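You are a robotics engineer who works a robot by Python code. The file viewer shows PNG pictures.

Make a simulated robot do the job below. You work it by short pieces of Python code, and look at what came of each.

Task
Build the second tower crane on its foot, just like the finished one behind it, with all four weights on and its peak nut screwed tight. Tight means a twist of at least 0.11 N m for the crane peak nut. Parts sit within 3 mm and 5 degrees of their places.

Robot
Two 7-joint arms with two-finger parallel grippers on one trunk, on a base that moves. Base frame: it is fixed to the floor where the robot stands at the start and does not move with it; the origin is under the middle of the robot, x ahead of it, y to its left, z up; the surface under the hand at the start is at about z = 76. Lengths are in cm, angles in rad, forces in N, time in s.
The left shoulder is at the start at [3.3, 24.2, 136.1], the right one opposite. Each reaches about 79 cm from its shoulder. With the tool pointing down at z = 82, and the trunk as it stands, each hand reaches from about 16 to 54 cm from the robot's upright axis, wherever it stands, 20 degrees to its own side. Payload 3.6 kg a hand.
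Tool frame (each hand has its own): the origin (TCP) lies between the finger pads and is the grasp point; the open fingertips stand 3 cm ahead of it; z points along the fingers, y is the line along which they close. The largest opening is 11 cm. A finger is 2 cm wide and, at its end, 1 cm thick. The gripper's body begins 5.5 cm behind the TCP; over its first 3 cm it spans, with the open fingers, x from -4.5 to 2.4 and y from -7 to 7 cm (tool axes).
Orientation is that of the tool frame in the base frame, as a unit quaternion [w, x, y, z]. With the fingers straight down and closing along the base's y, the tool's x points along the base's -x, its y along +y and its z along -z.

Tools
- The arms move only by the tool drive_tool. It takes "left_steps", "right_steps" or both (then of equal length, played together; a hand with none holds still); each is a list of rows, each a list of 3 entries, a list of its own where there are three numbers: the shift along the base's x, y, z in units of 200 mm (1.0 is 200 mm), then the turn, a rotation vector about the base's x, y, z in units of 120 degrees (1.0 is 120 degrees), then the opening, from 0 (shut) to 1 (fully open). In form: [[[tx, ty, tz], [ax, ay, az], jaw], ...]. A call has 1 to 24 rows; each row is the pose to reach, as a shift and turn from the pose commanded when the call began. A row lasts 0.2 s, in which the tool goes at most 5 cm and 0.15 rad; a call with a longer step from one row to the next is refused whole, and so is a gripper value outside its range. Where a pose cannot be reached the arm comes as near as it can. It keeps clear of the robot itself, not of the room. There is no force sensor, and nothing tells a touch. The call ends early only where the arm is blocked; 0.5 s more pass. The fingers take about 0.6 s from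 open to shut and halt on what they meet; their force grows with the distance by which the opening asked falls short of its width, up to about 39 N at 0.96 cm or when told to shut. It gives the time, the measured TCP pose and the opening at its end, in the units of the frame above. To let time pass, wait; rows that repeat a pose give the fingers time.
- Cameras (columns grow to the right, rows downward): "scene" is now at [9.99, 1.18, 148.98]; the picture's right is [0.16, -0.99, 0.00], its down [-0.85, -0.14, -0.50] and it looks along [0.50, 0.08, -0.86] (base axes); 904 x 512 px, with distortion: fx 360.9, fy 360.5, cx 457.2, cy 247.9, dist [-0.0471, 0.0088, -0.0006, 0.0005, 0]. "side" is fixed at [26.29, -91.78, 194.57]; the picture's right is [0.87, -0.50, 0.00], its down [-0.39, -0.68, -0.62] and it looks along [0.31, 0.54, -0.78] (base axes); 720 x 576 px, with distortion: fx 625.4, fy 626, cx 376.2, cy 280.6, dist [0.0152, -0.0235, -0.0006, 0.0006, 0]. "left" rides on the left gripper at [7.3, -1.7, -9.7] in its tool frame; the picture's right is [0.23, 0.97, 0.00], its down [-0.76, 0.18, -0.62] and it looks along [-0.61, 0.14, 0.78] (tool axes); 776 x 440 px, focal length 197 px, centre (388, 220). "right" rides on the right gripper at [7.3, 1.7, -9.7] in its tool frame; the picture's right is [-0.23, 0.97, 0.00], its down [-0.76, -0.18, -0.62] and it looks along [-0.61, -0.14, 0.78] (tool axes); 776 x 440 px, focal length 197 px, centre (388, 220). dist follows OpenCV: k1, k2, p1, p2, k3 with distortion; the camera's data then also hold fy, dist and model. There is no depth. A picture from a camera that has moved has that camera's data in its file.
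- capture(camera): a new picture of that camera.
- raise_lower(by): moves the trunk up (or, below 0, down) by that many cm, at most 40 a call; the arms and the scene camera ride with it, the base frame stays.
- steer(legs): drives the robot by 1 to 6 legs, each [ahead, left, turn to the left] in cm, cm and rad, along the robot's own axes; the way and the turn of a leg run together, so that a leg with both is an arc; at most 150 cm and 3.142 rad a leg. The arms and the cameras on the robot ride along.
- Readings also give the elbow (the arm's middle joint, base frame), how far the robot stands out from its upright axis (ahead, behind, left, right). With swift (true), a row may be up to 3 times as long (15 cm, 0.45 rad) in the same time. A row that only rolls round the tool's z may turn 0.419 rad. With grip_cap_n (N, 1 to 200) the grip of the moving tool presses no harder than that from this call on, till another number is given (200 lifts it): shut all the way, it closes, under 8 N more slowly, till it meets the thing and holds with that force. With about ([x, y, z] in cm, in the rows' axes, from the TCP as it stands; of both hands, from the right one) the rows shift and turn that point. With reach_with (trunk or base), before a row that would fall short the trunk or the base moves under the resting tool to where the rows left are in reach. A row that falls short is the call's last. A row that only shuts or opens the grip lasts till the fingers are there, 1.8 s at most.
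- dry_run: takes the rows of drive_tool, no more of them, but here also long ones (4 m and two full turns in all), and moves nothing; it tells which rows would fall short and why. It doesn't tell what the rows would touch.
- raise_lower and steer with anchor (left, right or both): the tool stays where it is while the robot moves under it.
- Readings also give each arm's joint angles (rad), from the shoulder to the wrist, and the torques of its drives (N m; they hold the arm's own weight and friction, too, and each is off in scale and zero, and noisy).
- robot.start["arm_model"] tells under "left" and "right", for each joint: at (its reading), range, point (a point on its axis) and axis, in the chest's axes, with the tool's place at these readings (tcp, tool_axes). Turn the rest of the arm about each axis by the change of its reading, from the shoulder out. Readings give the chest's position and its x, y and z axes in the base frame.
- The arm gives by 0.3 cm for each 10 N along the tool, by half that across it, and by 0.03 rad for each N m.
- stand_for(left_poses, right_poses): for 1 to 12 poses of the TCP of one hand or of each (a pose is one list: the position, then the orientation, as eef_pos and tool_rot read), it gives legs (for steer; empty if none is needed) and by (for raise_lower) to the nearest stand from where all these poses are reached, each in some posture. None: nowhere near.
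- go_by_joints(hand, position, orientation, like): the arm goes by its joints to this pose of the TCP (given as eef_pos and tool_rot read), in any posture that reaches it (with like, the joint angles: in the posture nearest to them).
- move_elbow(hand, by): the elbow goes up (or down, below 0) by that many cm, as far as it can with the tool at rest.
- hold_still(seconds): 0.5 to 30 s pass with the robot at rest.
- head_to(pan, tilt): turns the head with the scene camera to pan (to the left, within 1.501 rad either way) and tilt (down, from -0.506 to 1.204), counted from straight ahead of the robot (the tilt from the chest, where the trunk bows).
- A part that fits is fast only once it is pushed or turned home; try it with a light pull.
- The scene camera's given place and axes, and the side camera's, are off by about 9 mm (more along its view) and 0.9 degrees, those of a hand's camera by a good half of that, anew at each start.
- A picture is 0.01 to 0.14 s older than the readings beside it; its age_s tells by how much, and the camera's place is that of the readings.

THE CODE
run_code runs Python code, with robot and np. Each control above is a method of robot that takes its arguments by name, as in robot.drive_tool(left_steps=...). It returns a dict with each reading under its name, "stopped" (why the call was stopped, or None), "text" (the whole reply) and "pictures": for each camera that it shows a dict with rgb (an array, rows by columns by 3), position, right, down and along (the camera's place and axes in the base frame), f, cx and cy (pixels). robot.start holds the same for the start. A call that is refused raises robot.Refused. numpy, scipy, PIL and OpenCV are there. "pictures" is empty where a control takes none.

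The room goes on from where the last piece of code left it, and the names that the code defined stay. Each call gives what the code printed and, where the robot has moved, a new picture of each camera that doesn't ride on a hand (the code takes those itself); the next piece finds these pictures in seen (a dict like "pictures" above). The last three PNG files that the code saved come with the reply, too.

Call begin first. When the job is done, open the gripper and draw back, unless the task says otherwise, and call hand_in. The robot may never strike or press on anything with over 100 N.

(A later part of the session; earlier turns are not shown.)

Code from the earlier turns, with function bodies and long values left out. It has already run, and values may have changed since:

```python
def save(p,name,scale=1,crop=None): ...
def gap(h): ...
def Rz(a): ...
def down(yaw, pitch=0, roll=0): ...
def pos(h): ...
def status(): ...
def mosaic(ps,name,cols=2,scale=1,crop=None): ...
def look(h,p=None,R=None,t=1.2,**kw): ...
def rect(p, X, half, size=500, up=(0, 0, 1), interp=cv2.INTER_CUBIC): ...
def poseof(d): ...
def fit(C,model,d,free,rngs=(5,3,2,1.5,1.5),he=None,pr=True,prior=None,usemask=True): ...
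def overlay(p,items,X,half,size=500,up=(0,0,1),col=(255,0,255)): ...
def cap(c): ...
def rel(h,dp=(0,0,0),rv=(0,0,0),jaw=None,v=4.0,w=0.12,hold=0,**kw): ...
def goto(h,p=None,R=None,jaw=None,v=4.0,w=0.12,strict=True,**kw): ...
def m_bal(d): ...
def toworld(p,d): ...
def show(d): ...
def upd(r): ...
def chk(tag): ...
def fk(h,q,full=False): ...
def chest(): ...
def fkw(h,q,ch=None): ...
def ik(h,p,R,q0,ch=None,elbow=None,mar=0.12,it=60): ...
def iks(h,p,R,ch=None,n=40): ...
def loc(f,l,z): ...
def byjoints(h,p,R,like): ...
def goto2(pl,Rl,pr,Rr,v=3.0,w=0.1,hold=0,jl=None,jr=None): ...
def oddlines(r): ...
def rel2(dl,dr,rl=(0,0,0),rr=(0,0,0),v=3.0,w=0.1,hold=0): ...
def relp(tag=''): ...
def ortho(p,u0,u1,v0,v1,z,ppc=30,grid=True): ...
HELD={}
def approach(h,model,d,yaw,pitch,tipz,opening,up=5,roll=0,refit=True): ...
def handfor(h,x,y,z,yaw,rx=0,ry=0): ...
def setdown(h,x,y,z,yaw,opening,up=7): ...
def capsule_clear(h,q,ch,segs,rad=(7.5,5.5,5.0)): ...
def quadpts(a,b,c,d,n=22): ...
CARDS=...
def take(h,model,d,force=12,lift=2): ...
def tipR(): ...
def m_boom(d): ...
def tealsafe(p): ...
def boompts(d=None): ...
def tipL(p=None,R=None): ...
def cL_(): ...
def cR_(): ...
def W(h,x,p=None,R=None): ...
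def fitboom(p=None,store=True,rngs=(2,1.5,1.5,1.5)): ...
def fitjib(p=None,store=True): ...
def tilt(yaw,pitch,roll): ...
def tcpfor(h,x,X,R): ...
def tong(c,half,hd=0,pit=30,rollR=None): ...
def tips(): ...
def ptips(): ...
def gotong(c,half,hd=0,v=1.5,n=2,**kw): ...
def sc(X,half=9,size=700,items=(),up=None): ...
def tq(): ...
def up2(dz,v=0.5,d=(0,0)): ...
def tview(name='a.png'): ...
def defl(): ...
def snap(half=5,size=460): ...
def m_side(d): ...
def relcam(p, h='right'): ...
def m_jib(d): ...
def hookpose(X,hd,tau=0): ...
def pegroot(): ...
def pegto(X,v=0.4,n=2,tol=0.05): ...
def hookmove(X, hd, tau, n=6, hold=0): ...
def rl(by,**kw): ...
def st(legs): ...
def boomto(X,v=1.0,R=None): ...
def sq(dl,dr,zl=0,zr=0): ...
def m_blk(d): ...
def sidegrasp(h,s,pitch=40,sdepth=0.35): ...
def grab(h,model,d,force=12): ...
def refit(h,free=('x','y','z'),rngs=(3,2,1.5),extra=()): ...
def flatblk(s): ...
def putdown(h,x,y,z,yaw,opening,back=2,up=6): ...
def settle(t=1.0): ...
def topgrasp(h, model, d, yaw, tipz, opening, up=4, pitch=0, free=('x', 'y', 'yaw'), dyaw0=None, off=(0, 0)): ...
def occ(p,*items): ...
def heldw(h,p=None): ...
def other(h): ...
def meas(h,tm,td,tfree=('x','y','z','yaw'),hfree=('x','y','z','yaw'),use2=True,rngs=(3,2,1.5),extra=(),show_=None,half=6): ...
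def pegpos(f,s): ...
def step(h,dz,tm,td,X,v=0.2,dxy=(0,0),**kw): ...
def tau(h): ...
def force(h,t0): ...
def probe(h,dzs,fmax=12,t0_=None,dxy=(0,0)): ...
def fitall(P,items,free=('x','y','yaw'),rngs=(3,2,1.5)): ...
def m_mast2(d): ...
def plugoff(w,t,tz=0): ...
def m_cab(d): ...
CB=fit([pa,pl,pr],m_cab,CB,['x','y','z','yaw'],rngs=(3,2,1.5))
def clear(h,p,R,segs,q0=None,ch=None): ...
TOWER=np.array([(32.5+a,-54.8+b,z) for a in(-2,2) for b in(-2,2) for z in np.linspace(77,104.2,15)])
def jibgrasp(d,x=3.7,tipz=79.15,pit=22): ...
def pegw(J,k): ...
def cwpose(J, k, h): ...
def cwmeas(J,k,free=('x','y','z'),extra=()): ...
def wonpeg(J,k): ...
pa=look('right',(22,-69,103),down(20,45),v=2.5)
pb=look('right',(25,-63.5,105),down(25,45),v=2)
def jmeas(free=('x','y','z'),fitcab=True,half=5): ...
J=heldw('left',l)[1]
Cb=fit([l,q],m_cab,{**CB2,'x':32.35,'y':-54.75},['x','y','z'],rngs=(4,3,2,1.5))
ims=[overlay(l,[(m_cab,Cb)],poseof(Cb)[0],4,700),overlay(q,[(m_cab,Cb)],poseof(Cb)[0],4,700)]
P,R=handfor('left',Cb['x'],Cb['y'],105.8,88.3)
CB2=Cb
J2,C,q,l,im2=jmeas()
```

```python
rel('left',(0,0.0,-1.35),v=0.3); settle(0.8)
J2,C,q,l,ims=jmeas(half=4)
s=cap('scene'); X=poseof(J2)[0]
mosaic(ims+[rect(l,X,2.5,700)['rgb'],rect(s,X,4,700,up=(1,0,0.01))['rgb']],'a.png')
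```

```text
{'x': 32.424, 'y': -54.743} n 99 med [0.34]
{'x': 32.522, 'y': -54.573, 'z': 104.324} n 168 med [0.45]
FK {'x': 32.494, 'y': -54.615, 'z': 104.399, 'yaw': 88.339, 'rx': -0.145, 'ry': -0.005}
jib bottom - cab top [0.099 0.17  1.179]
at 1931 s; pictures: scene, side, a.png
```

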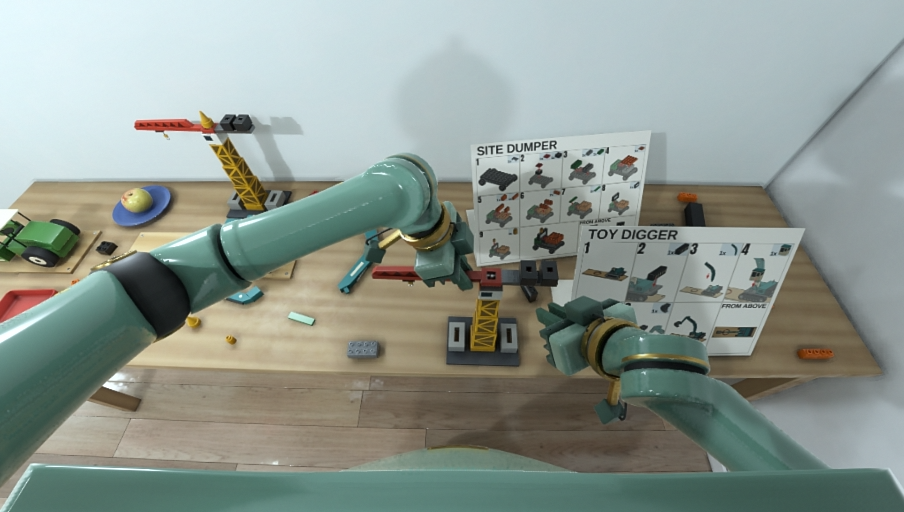

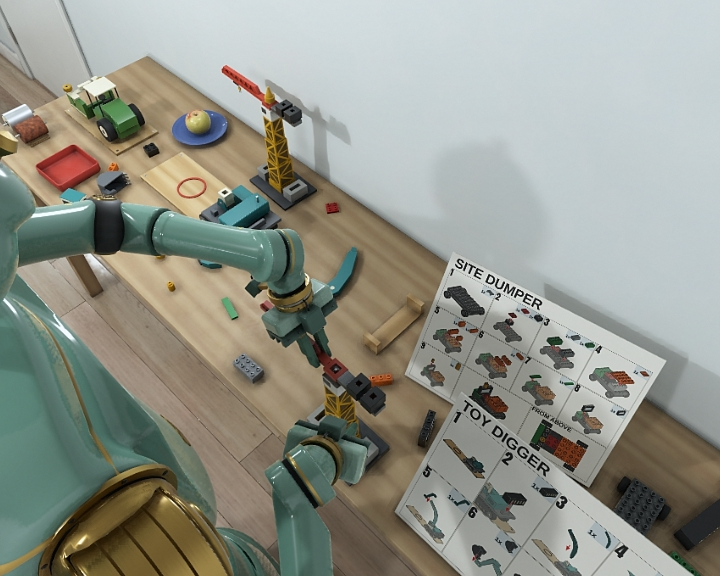

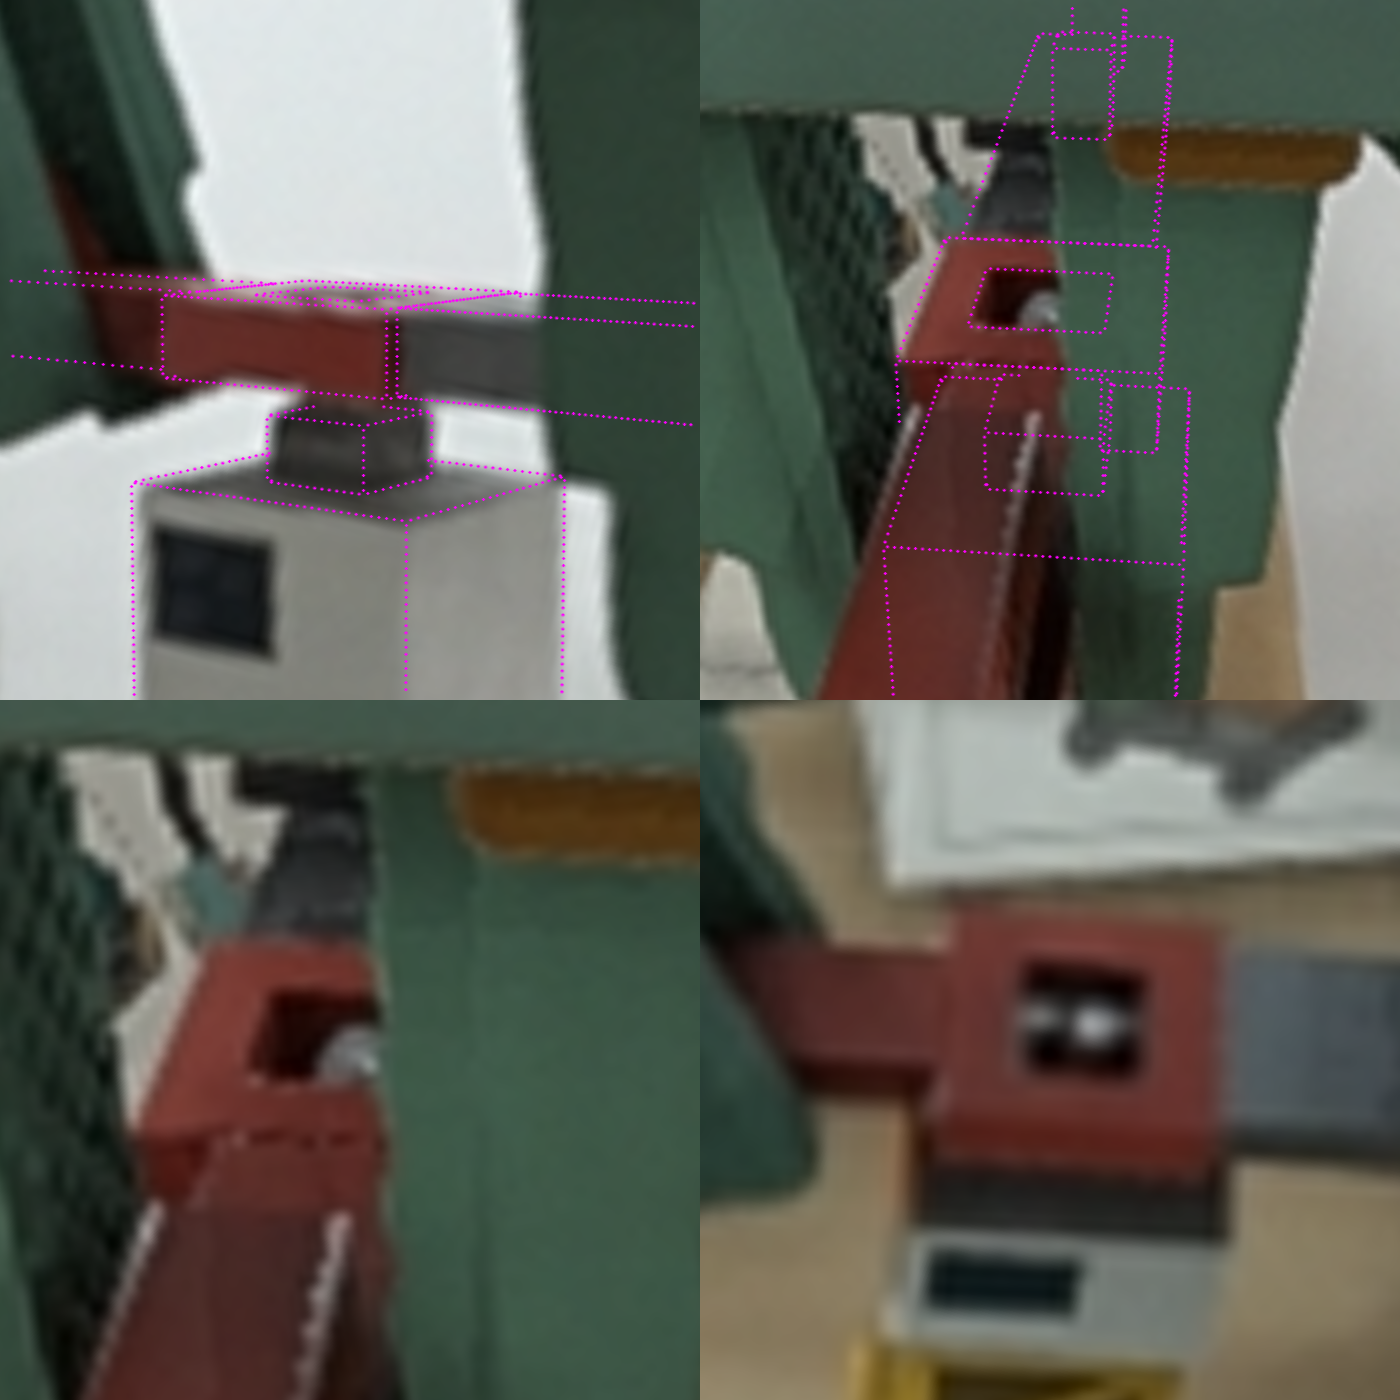

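```python
rel('left',(-0.06,-0.11,0),v=0.2); settle(0.7); t0=tau('left'); ims=[]
for dz in(-0.3,-0.3,-0.3):
    rel('left',(0,0,dz),v=0.15); settle(0.7); F=force('left',t0); print('F',F)
    J2,C,q,l,im=jmeas(half=4); ims.append(im[0])
    if abs(F).max()>3.5: break
mosaic(ims,'a.png',cols=3,scale=0.75)
```

```text
F [-0.1 -0.8 -0.1]
{'x': 32.458, 'y': -54.697} n 96 med [0.3]
{'x': 32.352, 'y': -54.757, 'z': 104.05} n 170 med [0.44]
FK {'x': 32.476, 'y': -54.788, 'z': 104.021, 'yaw': 88.313, 'rx': -0.156, 'ry': 0.046}
jib bottom - cab top [-0.106 -0.059  0.905]
F [-0.2  0.1  0.3]
{'x': 32.408, 'y': -54.701} n 87 med [0.26]
{'x': 32.274, 'y': -54.785, 'z': 103.776} n 176 med [0.44]
FK {'x': 32.456, 'y': -54.793, 'z': 103.741, 'yaw': 88.28, 'rx': -0.174, 'ry': 0.044}
jib bottom - cab top [-0.134 -0.085  0.631]
F [-0.3 -1.  -0.2]
{'x': 32.384, 'y': -54.749} n 75 med [0.24]
{'x': 32.357, 'y': -54.766, 'z': 103.39} n 178 med [0.37]
FK {'x': 32.347, 'y': -54.748, 'z': 103.472, 'yaw': 88.331, 'rx': -0.167, 'ry': 0.094}
jib bottom - cab top [-0.027 -0.017  0.245]
at 1937 s; pictures: scene, side, a.png
```

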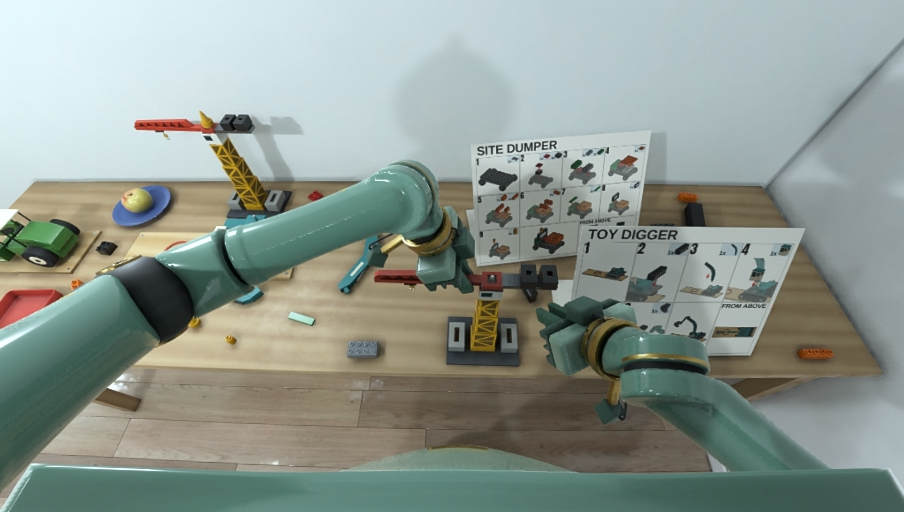

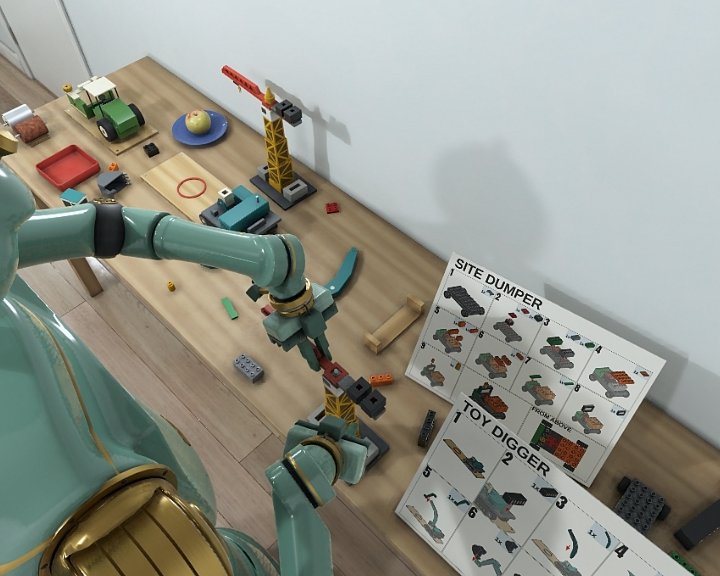

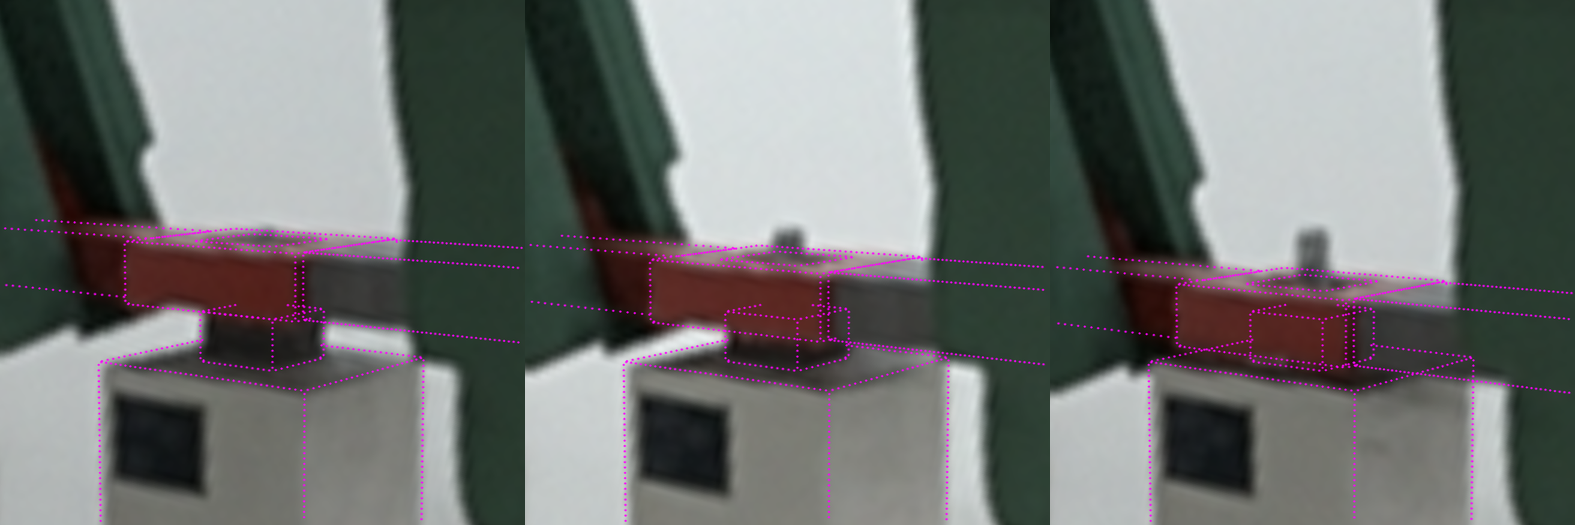

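```python
ims=[]
for dz in(-0.15,-0.12,-0.1,-0.1):
    rel('left',(0,0,dz),v=0.1); settle(0.7); F=force('left',t0); print('F',F)
    J2,C,q,l,im=jmeas(('x','y','z','rx'),half=4); ims.append(im[0])
    if abs(F[2])>1.8: break
mosaic(ims,'a.png',cols=2,scale=0.8); save(overlay(q,[(m_jib,J2),(m_cab,C)],(32.6,-52,102),14,1100),'b.png')
```

```text
F [-0.5  0.4  0.1]
{'x': 32.461, 'y': -54.804} n 59 med [0.26]
{'x': 32.303, 'y': -54.912, 'z': 103.329, 'rx': 0.193} n 165 med [0.36]
FK {'x': 32.384, 'y': -54.84, 'z': 103.311, 'yaw': 88.321, 'rx': -0.138, 'ry': 0.041}
jib bottom - cab top [-0.158 -0.108  0.184]
F [-0.8  0.1 -1.6]
{'x': 32.334, 'y': -54.801} n 72 med [0.21]
{'x': 32.324, 'y': -54.825, 'z': 103.194, 'rx': 0.018} n 164 med [0.32]
FK {'x': 32.402, 'y': -54.843, 'z': 103.252, 'yaw': 88.301, 'rx': -0.357, 'ry': -0.013}
jib bottom - cab top [-0.009 -0.023  0.049]
F [-1.5  0.3 -3.1]
{'x': 32.301, 'y': -54.797} n 69 med [0.23]
{'x': 32.287, 'y': -54.813, 'z': 103.197, 'rx': -0.084} n 164 med [0.37]
FK {'x': 32.345, 'y': -54.774, 'z': 103.186, 'yaw': 88.365, 'rx': -0.307, 'ry': -0.113}
jib bottom - cab top [-0.014 -0.016  0.052]
at 1941 s; pictures: scene, side, a.png, b.png
```

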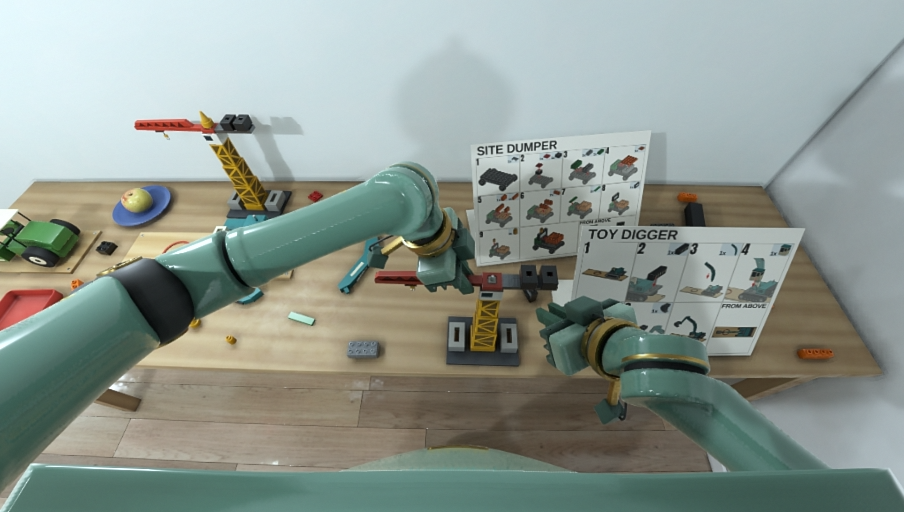

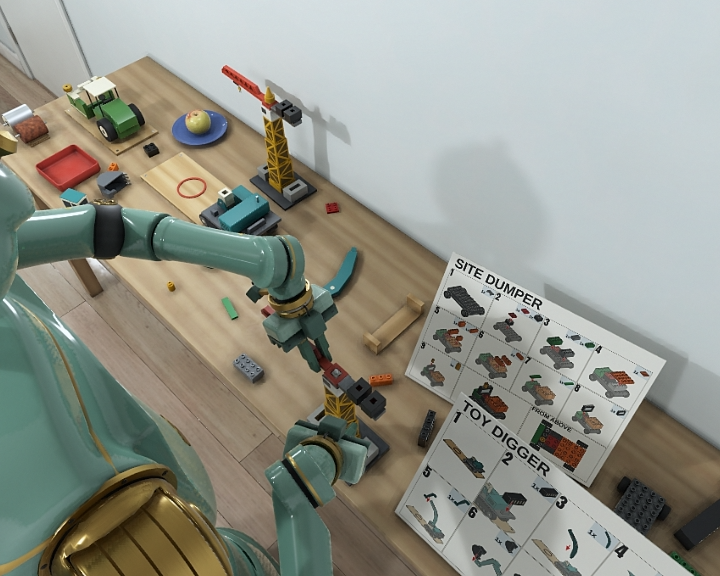

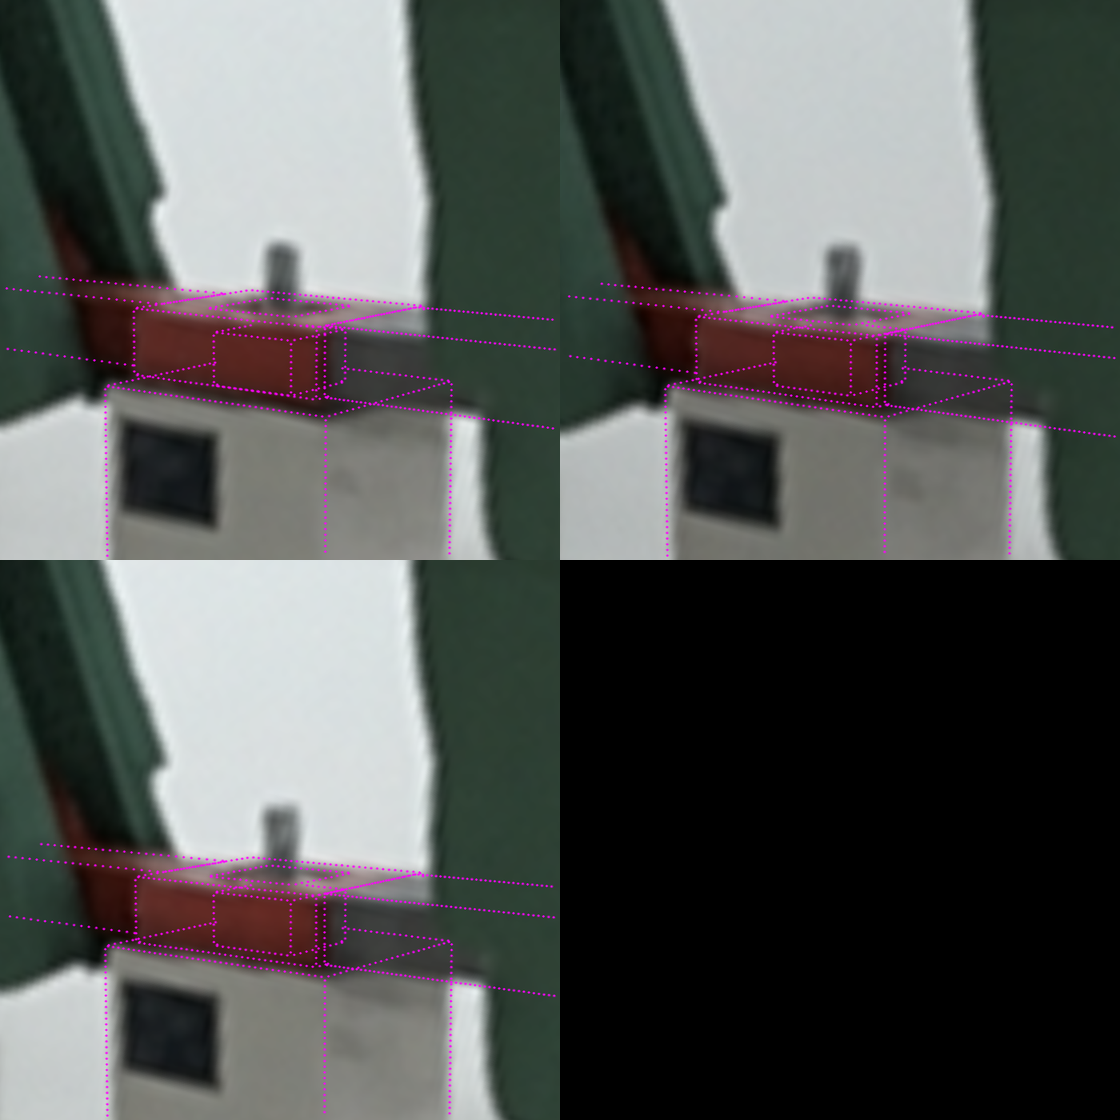

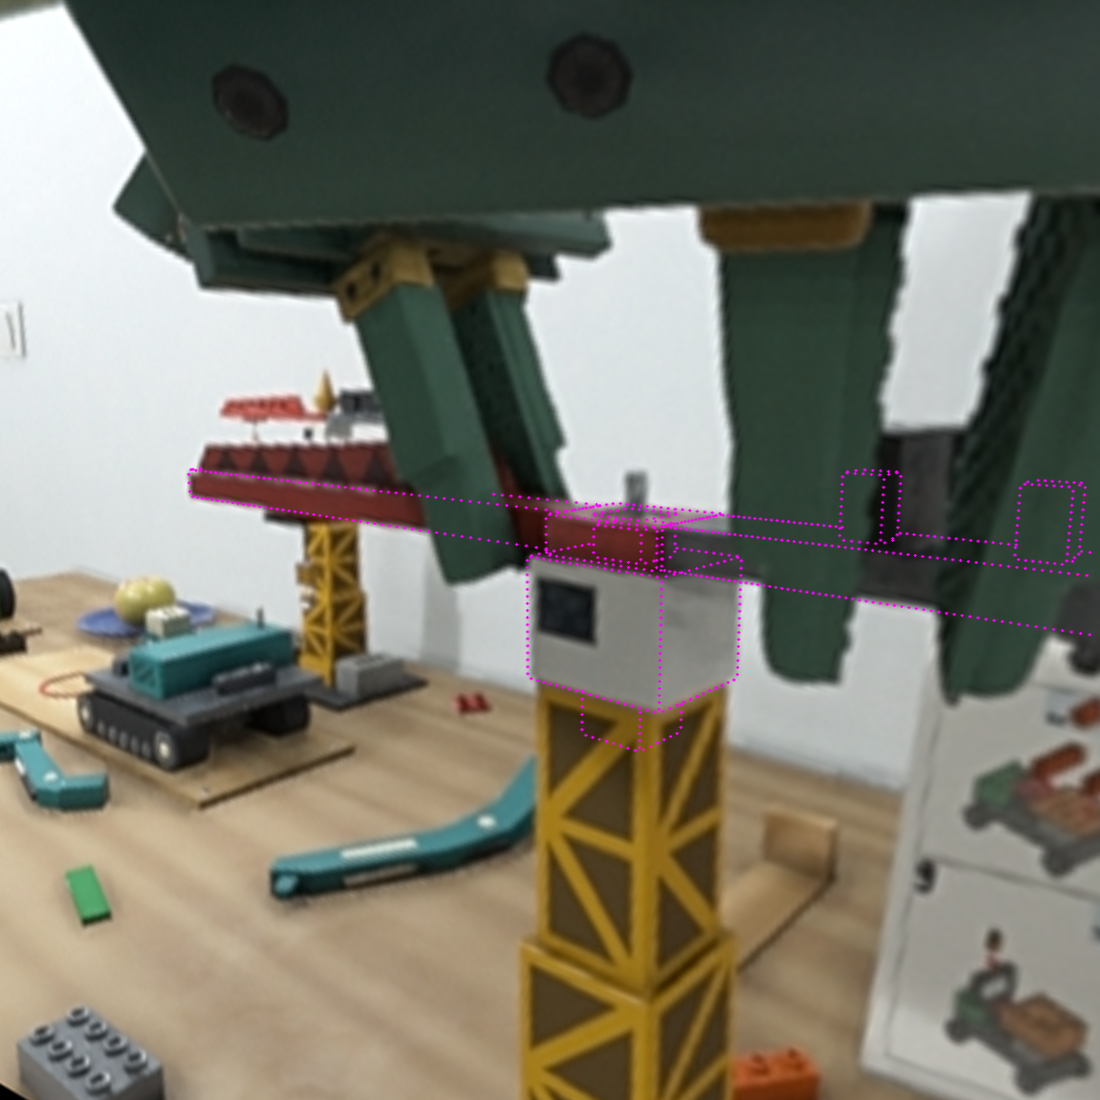

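```python
JT=dict(J2); print(pegw(JT,'c2'))
for yaw in(15,30,45):
  for pit in(90,80):
    for roll in(90,-90):
        R=down(yaw,pit,roll); P=pegw(JT,'c2')+[0,0,0.6]-2.2*R[:,2]
        print(yaw,pit,roll,'x',R[:,0].round(1),clear('right',P,R,TOWER)[:3],clear('right',P,R,CARDS)[2])
```

```text
[ 32.037 -63.578 103.209]
15 90 90 x [-0. -0. -1.] (array([ 1.09,  0.57, -2.1 ,  0.9 , -0.32,  1.81,  0.12]), np.float64(0.0), array([32.3, 21.9, 13.6, 13.9])) [25.9  0.5  1.   0.6]
15 90 -90 x [-0. -0. -1.] (array([ 0.28, -0.28, -0.69,  1.01, -0.39, -2.67,  2.88]), np.float64(1.4), array([19.8,  4.3, -2.7,  0.9])) [31.8 26.1 18.6 17.7]
15 80 90 x [-0.2 -0.  -1. ] (array([ 1.13,  0.55, -2.2 ,  0.9 , -0.24,  1.82,  0.25]), np.float64(0.01), array([32.1, 21.9, 13.6, 13.8])) [25.8  0.5  1.   0.8]
15 80 -90 x [-0.2 -0.  -1. ] (array([ 0.33, -0.28, -0.73,  0.92, -0.26, -2.74,  2.88]), np.float64(1.4), array([18.9,  4. , -2.9,  1. ])) [31.1 25.6 18.2 17.4]
30 90 90 x [-0. -0. -1.] (array([ 1.04,  0.26, -2.3 ,  0.32, -0.69,  2.54, -0.29]), np.float64(0.02), array([23.2, 19.5, 12.7, 12.4])) [22.6 -3.8 -3.3  0.5]
30 90 -90 x [-0. -0. -1.] (array([ 0.1 , -0.28, -0.62,  1.18, -0.98, -2.15,  2.48]), np.float64(0.0), array([24.3,  6.3, -0.4,  0.2])) [35.6 27.5 19.5 19.5]
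30 80 90 x [-0.2 -0.1 -1. ] (array([ 1.04,  0.25, -2.35,  0.32, -0.65,  2.55, -0.13]), np.float64(0.01), array([23.2, 19.5, 12.7, 12.4])) [22.6 -3.8 -3.3  0.7]
30 80 -90 x [-0.2 -0.1 -1. ] (array([ 0.1 , -0.28, -0.62,  1.18, -0.98, -2.15,  2.3 ]), np.float64(0.0), array([24.3,  6.3, -0.4,  0.8])) [35.6 27.5 19.5 19.3]
45 90 90 x [-0. -0. -1.] (array([ 0.91,  0.12, -0.49,  0.15,  2.74, -2.74, -1.13]), np.float64(5.09), array([20.7, 16.8, 10.5, 10.5])) [22.3 -3.3 -3.2  0.3]
45 90 -90 x [-0. -0. -1.] (array([-0.13, -0.28, -0.5 ,  1.42, -1.47, -1.58,  2.19]), np.float64(0.01), array([30.8,  8.6,  2.3,  1.2])) [41.2 27.6 19.7 19.5]
45 80 90 x [-0.1 -0.1 -1. ] (array([ 0.91,  0.12, -0.49,  0.15,  2.74, -2.74, -0.96]), np.float64(5.09), array([20.7, 16.8, 10.5, 10.5])) [22.3 -3.3 -3.2  1.2]
45 80 -90 x [-0.1 -0.1 -1. ] (array([-0.11, -0.24, -0.55,  1.42, -1.39, -1.64,  2.02]), np.float64(0.0), array([30.4,  8.6,  2.3,  1. ])) [40.4 27.6 19.7 19.5]
at 1941 s; pictures: none, as the robot has not moved
```

```python
for yaw in(15,30,45,60):
  for pit in(90,75):
    for roll in(90,-90):
        R=down(yaw,pit)@Rz(roll); P=pegw(JT,'c2')+[0,0,0.6]-2.2*R[:,2]
        print(yaw,pit,roll,'x',R[:,0].round(1),clear('right',P,R,TOWER),clear('right',P,R,CARDS)[2])
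```

```text
15 90 90 x [-0.3  1.  -0. ] (array([-0.42,  0.15, -0.27,  1.88,  0.27,  0.19,  1.22]), np.float64(0.01), array([41.8, 17.1,  9.3,  9.2]), array([-15.109, -77.585, 111.158])) [48.3 23.4 16.7 13.1]
15 90 -90 x [ 0.3 -1.  -0. ] (array([ 0.04,  0.7 , -1.05,  1.88, -1.24, -0.97,  0.66]), np.float64(0.0), array([40.9, 17.1,  9.3,  8.3]), array([ -2.508, -91.826, 114.841])) [39.  23.4 16.7 13.9]
15 75 90 x [-0.3  1.  -0. ] (array([-0.45,  0.05, -0.19,  2.07,  0.25, -0.35,  1.45]), np.float64(0.01), array([41.6, 17. ,  9.2,  9.1]), array([-16.015, -74.731, 111.27 ])) [49.2 25.4 17.8 15.4]
15 75 -90 x [ 0.3 -1.  -0. ] (array([ 0.14,  0.78, -1.11,  2.07, -0.66, -1.02,  0.27]), np.float64(0.0), array([41.2, 17. ,  9.2,  8.2]), array([ -0.293, -93.884, 116.712])) [37.9 25.4 17.8 16.2]
30 90 90 x [-0.5  0.9 -0. ] (array([-0.24,  0.57, -0.54,  1.85,  0.64,  0.31,  1.12]), np.float64(0.0), array([42.6, 18.7, 10.7, 10.6]), array([ -8.972, -89.329, 113.554])) [44.  21.5 15.2 11.4]
30 90 -90 x [ 0.5 -0.9 -0. ] (array([-0.02,  0.77, -0.9 ,  1.85, -1.69, -0.6 ,  0.94]), np.float64(0.0), array([42.5, 18.7, 10.7, 10. ]), array([ -3.455, -93.851, 116.342])) [40.5 21.5 15.2 12.5]
30 75 90 x [-0.5  0.9 -0. ] (array([-0.34,  0.4 , -0.29,  2.05,  0.66, -0.32,  1.3 ]), np.float64(0.0), array([42.5, 18.5, 10.6, 10.5]), array([-12.137, -85.213, 112.236])) [46.2 23.5 16.4 13.6]
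30 75 -90 x [ 0.5 -0.9 -0. ] (array([ 0.1 ,  0.89, -1.  ,  2.05, -0.82, -0.56,  0.19]), np.float64(0.0), array([43. , 18.5, 10.6,  9.9]), array([ -1.031, -96.381, 118.953])) [39.6 23.5 16.4 14.3]
45 90 90 x [-0.7  0.7 -0. ] (array([ 0.25,  0.92, -1.17,  1.76,  0.79,  0.63,  1.14]), np.float64(0.0), array([42.6, 20.1, 12. , 11.9]), array([  1.652, -96.873, 120.106])) [37.8 18.5 13.4  9.5]
45 90 -90 x [ 0.7 -0.7 -0. ] (array([-0.28,  0.33, -0.14,  1.76, -1.24,  0.7 , -0.47]), np.float64(0.01), array([41. , 20.1, 12. , 11.5]), array([-10.509, -83.467, 111.202])) [44.3 18.5 13.4  9.3]
45 75 90 x [-0.7  0.7 -0. ] (array([-0.06,  0.83, -0.65,  1.96,  1.28, -0.06,  0.89]), np.float64(0.01), array([43.5, 19.9, 11.8, 11.8]), array([ -3.746, -95.638, 117.943])) [41.5 20.6 14.6 11.5]
45 75 -90 x [ 0.7 -0.7 -0. ] (array([ 0.01,  0.89, -0.76,  1.96, -0.92, -0.03, -0.02]), np.float64(0.02), array([43.6, 19.9, 11.8, 11.3]), array([ -2.363, -96.65 , 119.067])) [40.8 20.7 14.6 11.1]
60 90 90 x [-0.9  0.5 -0. ] (array([ 0.64,  0.96, -1.57,  1.62,  0.48,  0.82,  1.48]), np.float64(0.0), array([41.9, 21.2, 12.9, 13. ]), array([  7.403, -97.533, 123.745])) [34.4 14.6 11.2  7.5]
60 90 -90 x [ 0.9 -0.5 -0. ] (array([-0.12,  0.51, -0.27,  1.62, -1.14,  0.92, -0.55]), np.float64(0.0), array([40.3, 21.2, 12.9, 12.8]), array([ -5.395, -88.274, 112.616])) [40.5 14.6 11.2  6.1]
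60 75 90 x [-0.9  0.5 -0. ] (array([-0.03,  0.77, -0.5 ,  1.82,  2.14, -0.57,  0.25]), np.float64(0.01), array([42.5, 21. , 12.8, 12.9]), array([ -2.907, -94.382, 116.825])) [40.2 16.9 12.5  9.2]
60 75 -90 x [ 0.9 -0.5 -0. ] (array([ 0.15,  0.92, -0.8 ,  1.82, -0.8 ,  0.37, -0.31]), np.float64(0.0), array([43.2, 21. , 12.7, 12.6]), array([  0.375, -97.352, 120.313])) [39.  16.9 12.5  7.8]
at 1941 s; pictures: none, as the robot has not moved
```

```python
RG=down(15,90)@Rz(-90); PG=pegw(JT,'c2')+[0,0,0.6]-2.2*RG[:,2]
goto('right',(22,-66,104.5),v=1.5)
goto('right',PG-6*RG[:,2],RG,jaw=4.1/11,v=2,w=0.1); settle(); status()
q=cap('right'); Ws=[(m_bal,wonpeg(JT,k)) for k in('c1','c2')]; occ(q,*Ws)
Jg=fit([q],m_jib,JT,['x','z'],rngs=(4,3,2,1.5))
save(overlay(q,[(m_jib,Jg)]+[(m_bal,wonpeg(Jg,k)) for k in('c1','c2')],pegw(Jg,'c2'),9,900),'a.png')
```

```text
t 1946.7 robot [ -7.433 -49.385   0.418] chest [ -6.581 -49.708 140.36 ] travel [-51.8, 24.6]
left [ 32.385 -50.004 104.13 ] z [-0.009 -0.381 -0.925] y [ 1.    -0.029  0.002] gap 1.5 elbow [ 18.313 -17.331 120.95 ] q [0.867, 0.346, -1.227, 1.648, 1.532, -1.557, -0.014]
right [ 24.169 -65.728 103.74 ] z [0.966 0.258 0.002] y [ 0.001  0.005 -1.   ] gap 4.11 elbow [ -6.98 -93.39 116.04] q [-0.154, 0.754, -1.004, 1.969, -1.367, -1.026, 0.724]
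{'x': 32.313, 'z': 103.167} n 177 med [0.24]
at 1947 s; pictures: scene, side, a.png
```

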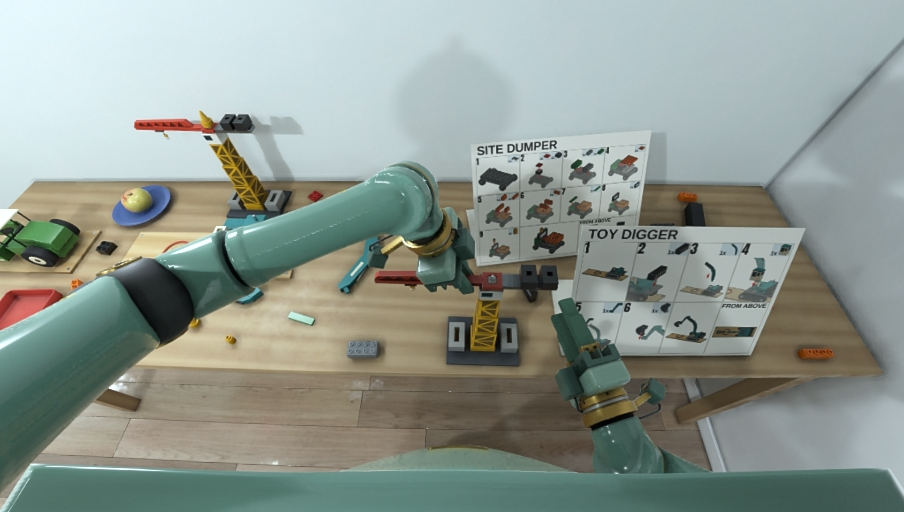

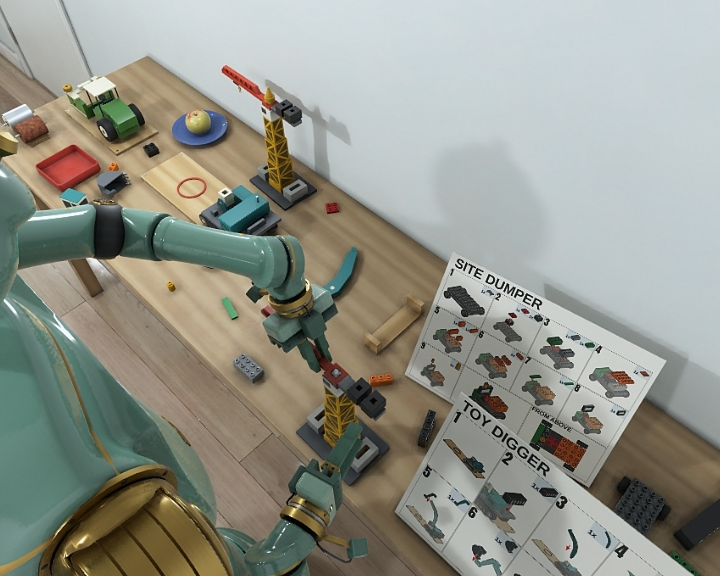

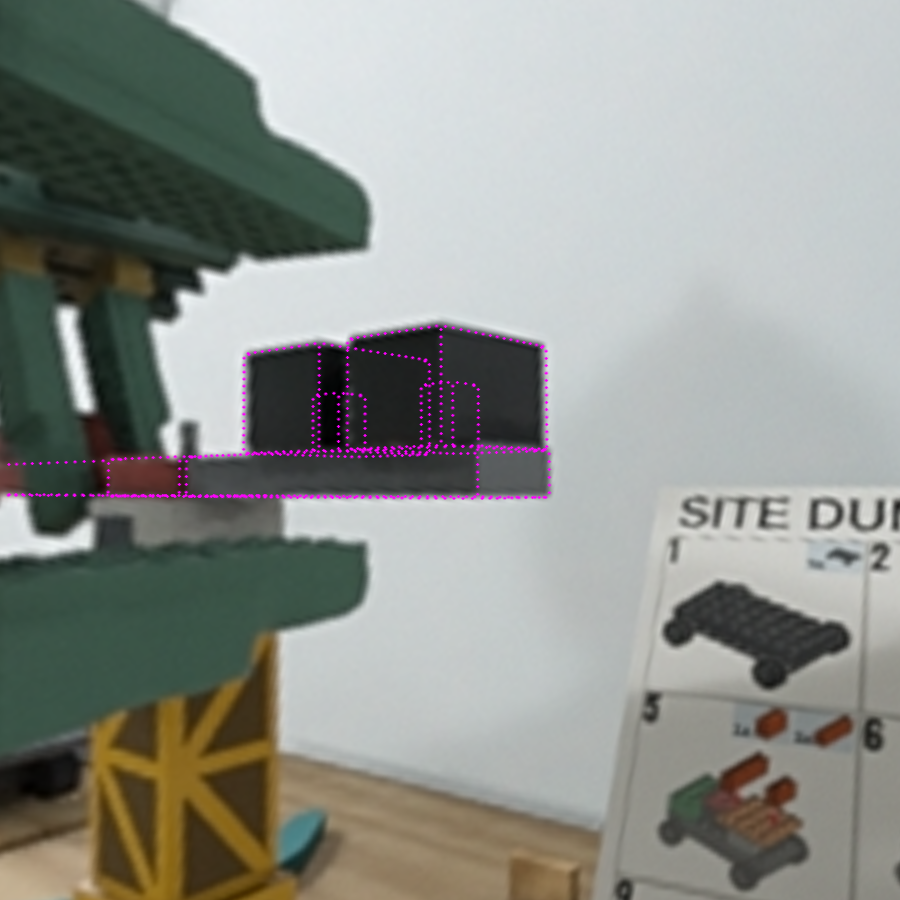

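```python
goto('right',PG,RG,v=1); settle(0.8); print(pos('right')-PG)
qa=cap('right')
rel('left',(0,0,0.05),v=0.1); settle(0.5)
rel('left',jaw=2.6/11,hold=3); settle(2.0)
qb=cap('right'); sb=cap('scene')
X=pegw(JT,'c2')
mosaic([rect(qa,X,5,700)['rgb'],rect(qb,X,5,700)['rgb']],'a.png'); save(rect(sb,poseof(JT)[0],16,900,up=(1,0,0.01)),'b.png'); print(gap('left'))
```

```text
[0.179 0.174 0.111]
2.63
at 1953 s; pictures: scene, side, a.png, b.png
```

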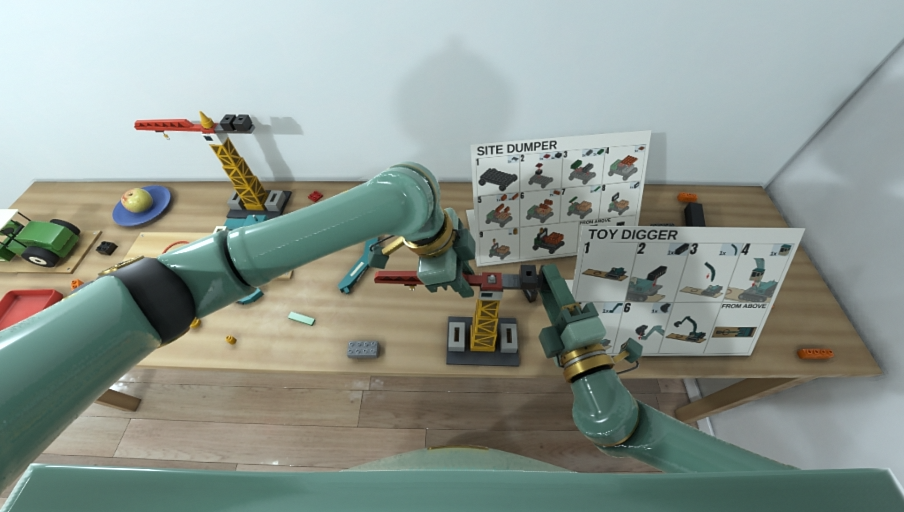

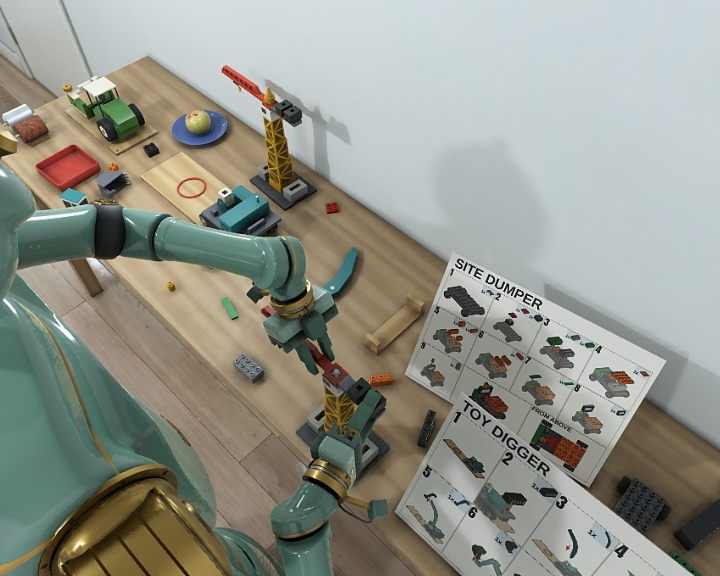

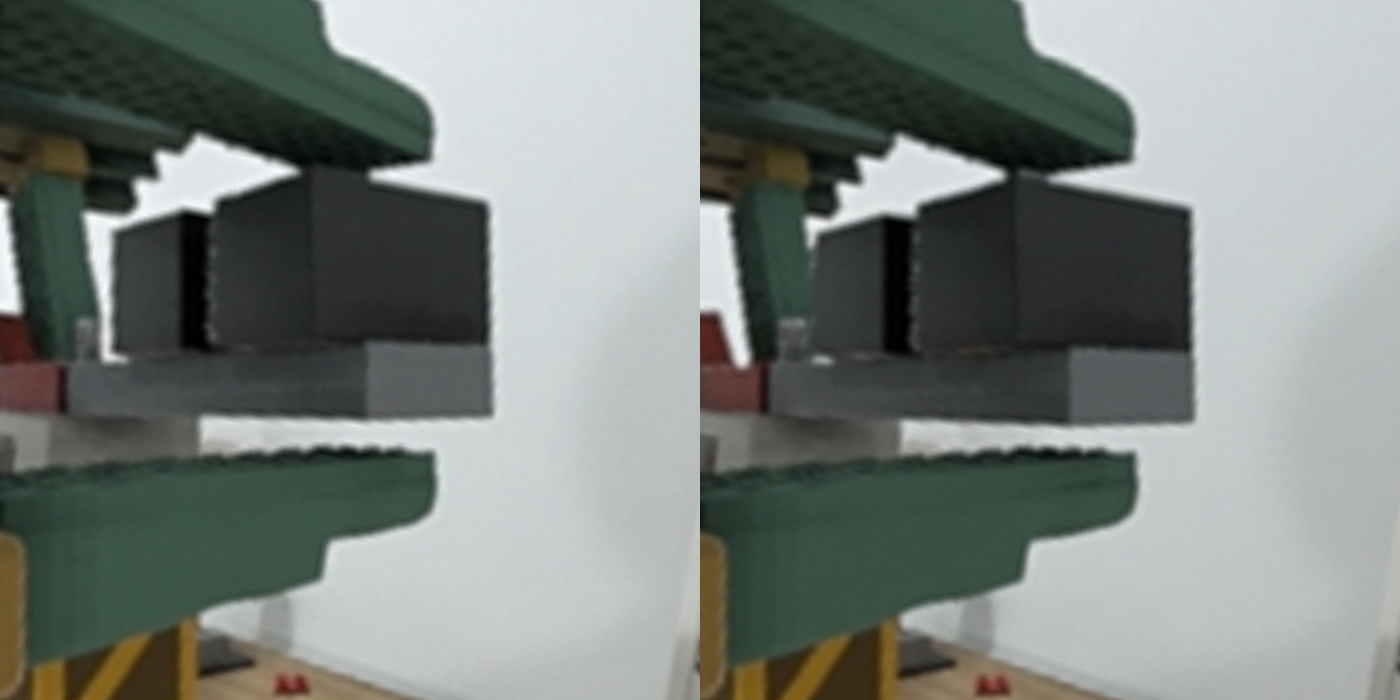

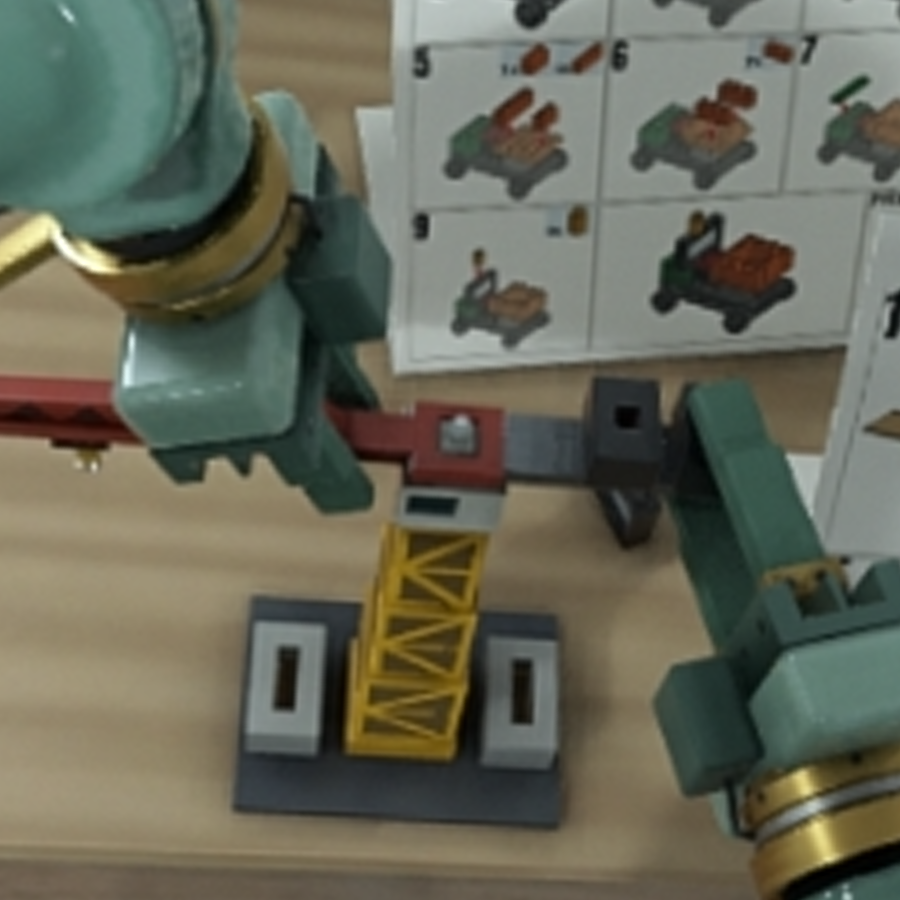

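```python
del HELD['left']
rel('left',jaw=4.5/11,hold=2); rel('left',(0,2.0,6),v=1); settle(2.0)
qc=cap('right')
rel('right',jaw=5.5/11,hold=2); goto('right',PG-7*RG[:,2],v=1.2); settle()
q=cap('right'); l=cap('left')
Ws=[(m_bal,wonpeg(JT,k)) for k in('c1','c2')]; occ(q,*Ws); occ(l,*Ws)
JT=fit([q,l],m_jib,JT,['x','y','z','yaw','rx'],rngs=(4,3,2,1.5))
mosaic([rect(qc,X,5,700)['rgb'],overlay(l,[(m_jib,JT)],poseof(JT)[0],7,700)],'a.png'); status()
```

```text
{'x': 32.311, 'y': -54.995, 'z': 103.083, 'yaw': 88.381, 'rx': 0.023} n 594 med [0.2  0.44]
t 1961.8 robot [ -7.433 -49.385   0.418] chest [ -6.552 -49.717 140.36 ] travel [-51.8, 24.6]
left [ 32.452 -48.11  109.96 ] z [-0.01  -0.373 -0.928] y [ 1.    -0.028  0.   ] gap 4.52 elbow [ 20.313 -14.963 124.24 ] q [0.979, 0.421, -1.215, 1.78, 1.686, -1.663, 0.105]
right [ 23.006 -66.011 103.72 ] z [0.966 0.258 0.   ] y [ 0.002 -0.006 -1.   ] gap 5.51 elbow [ -7.746 -93.877 116.28 ] q [-0.178, 0.77, -1.012, 1.979, -1.382, -1.054, 0.74]
at 1962 s; pictures: scene, side, a.png
```

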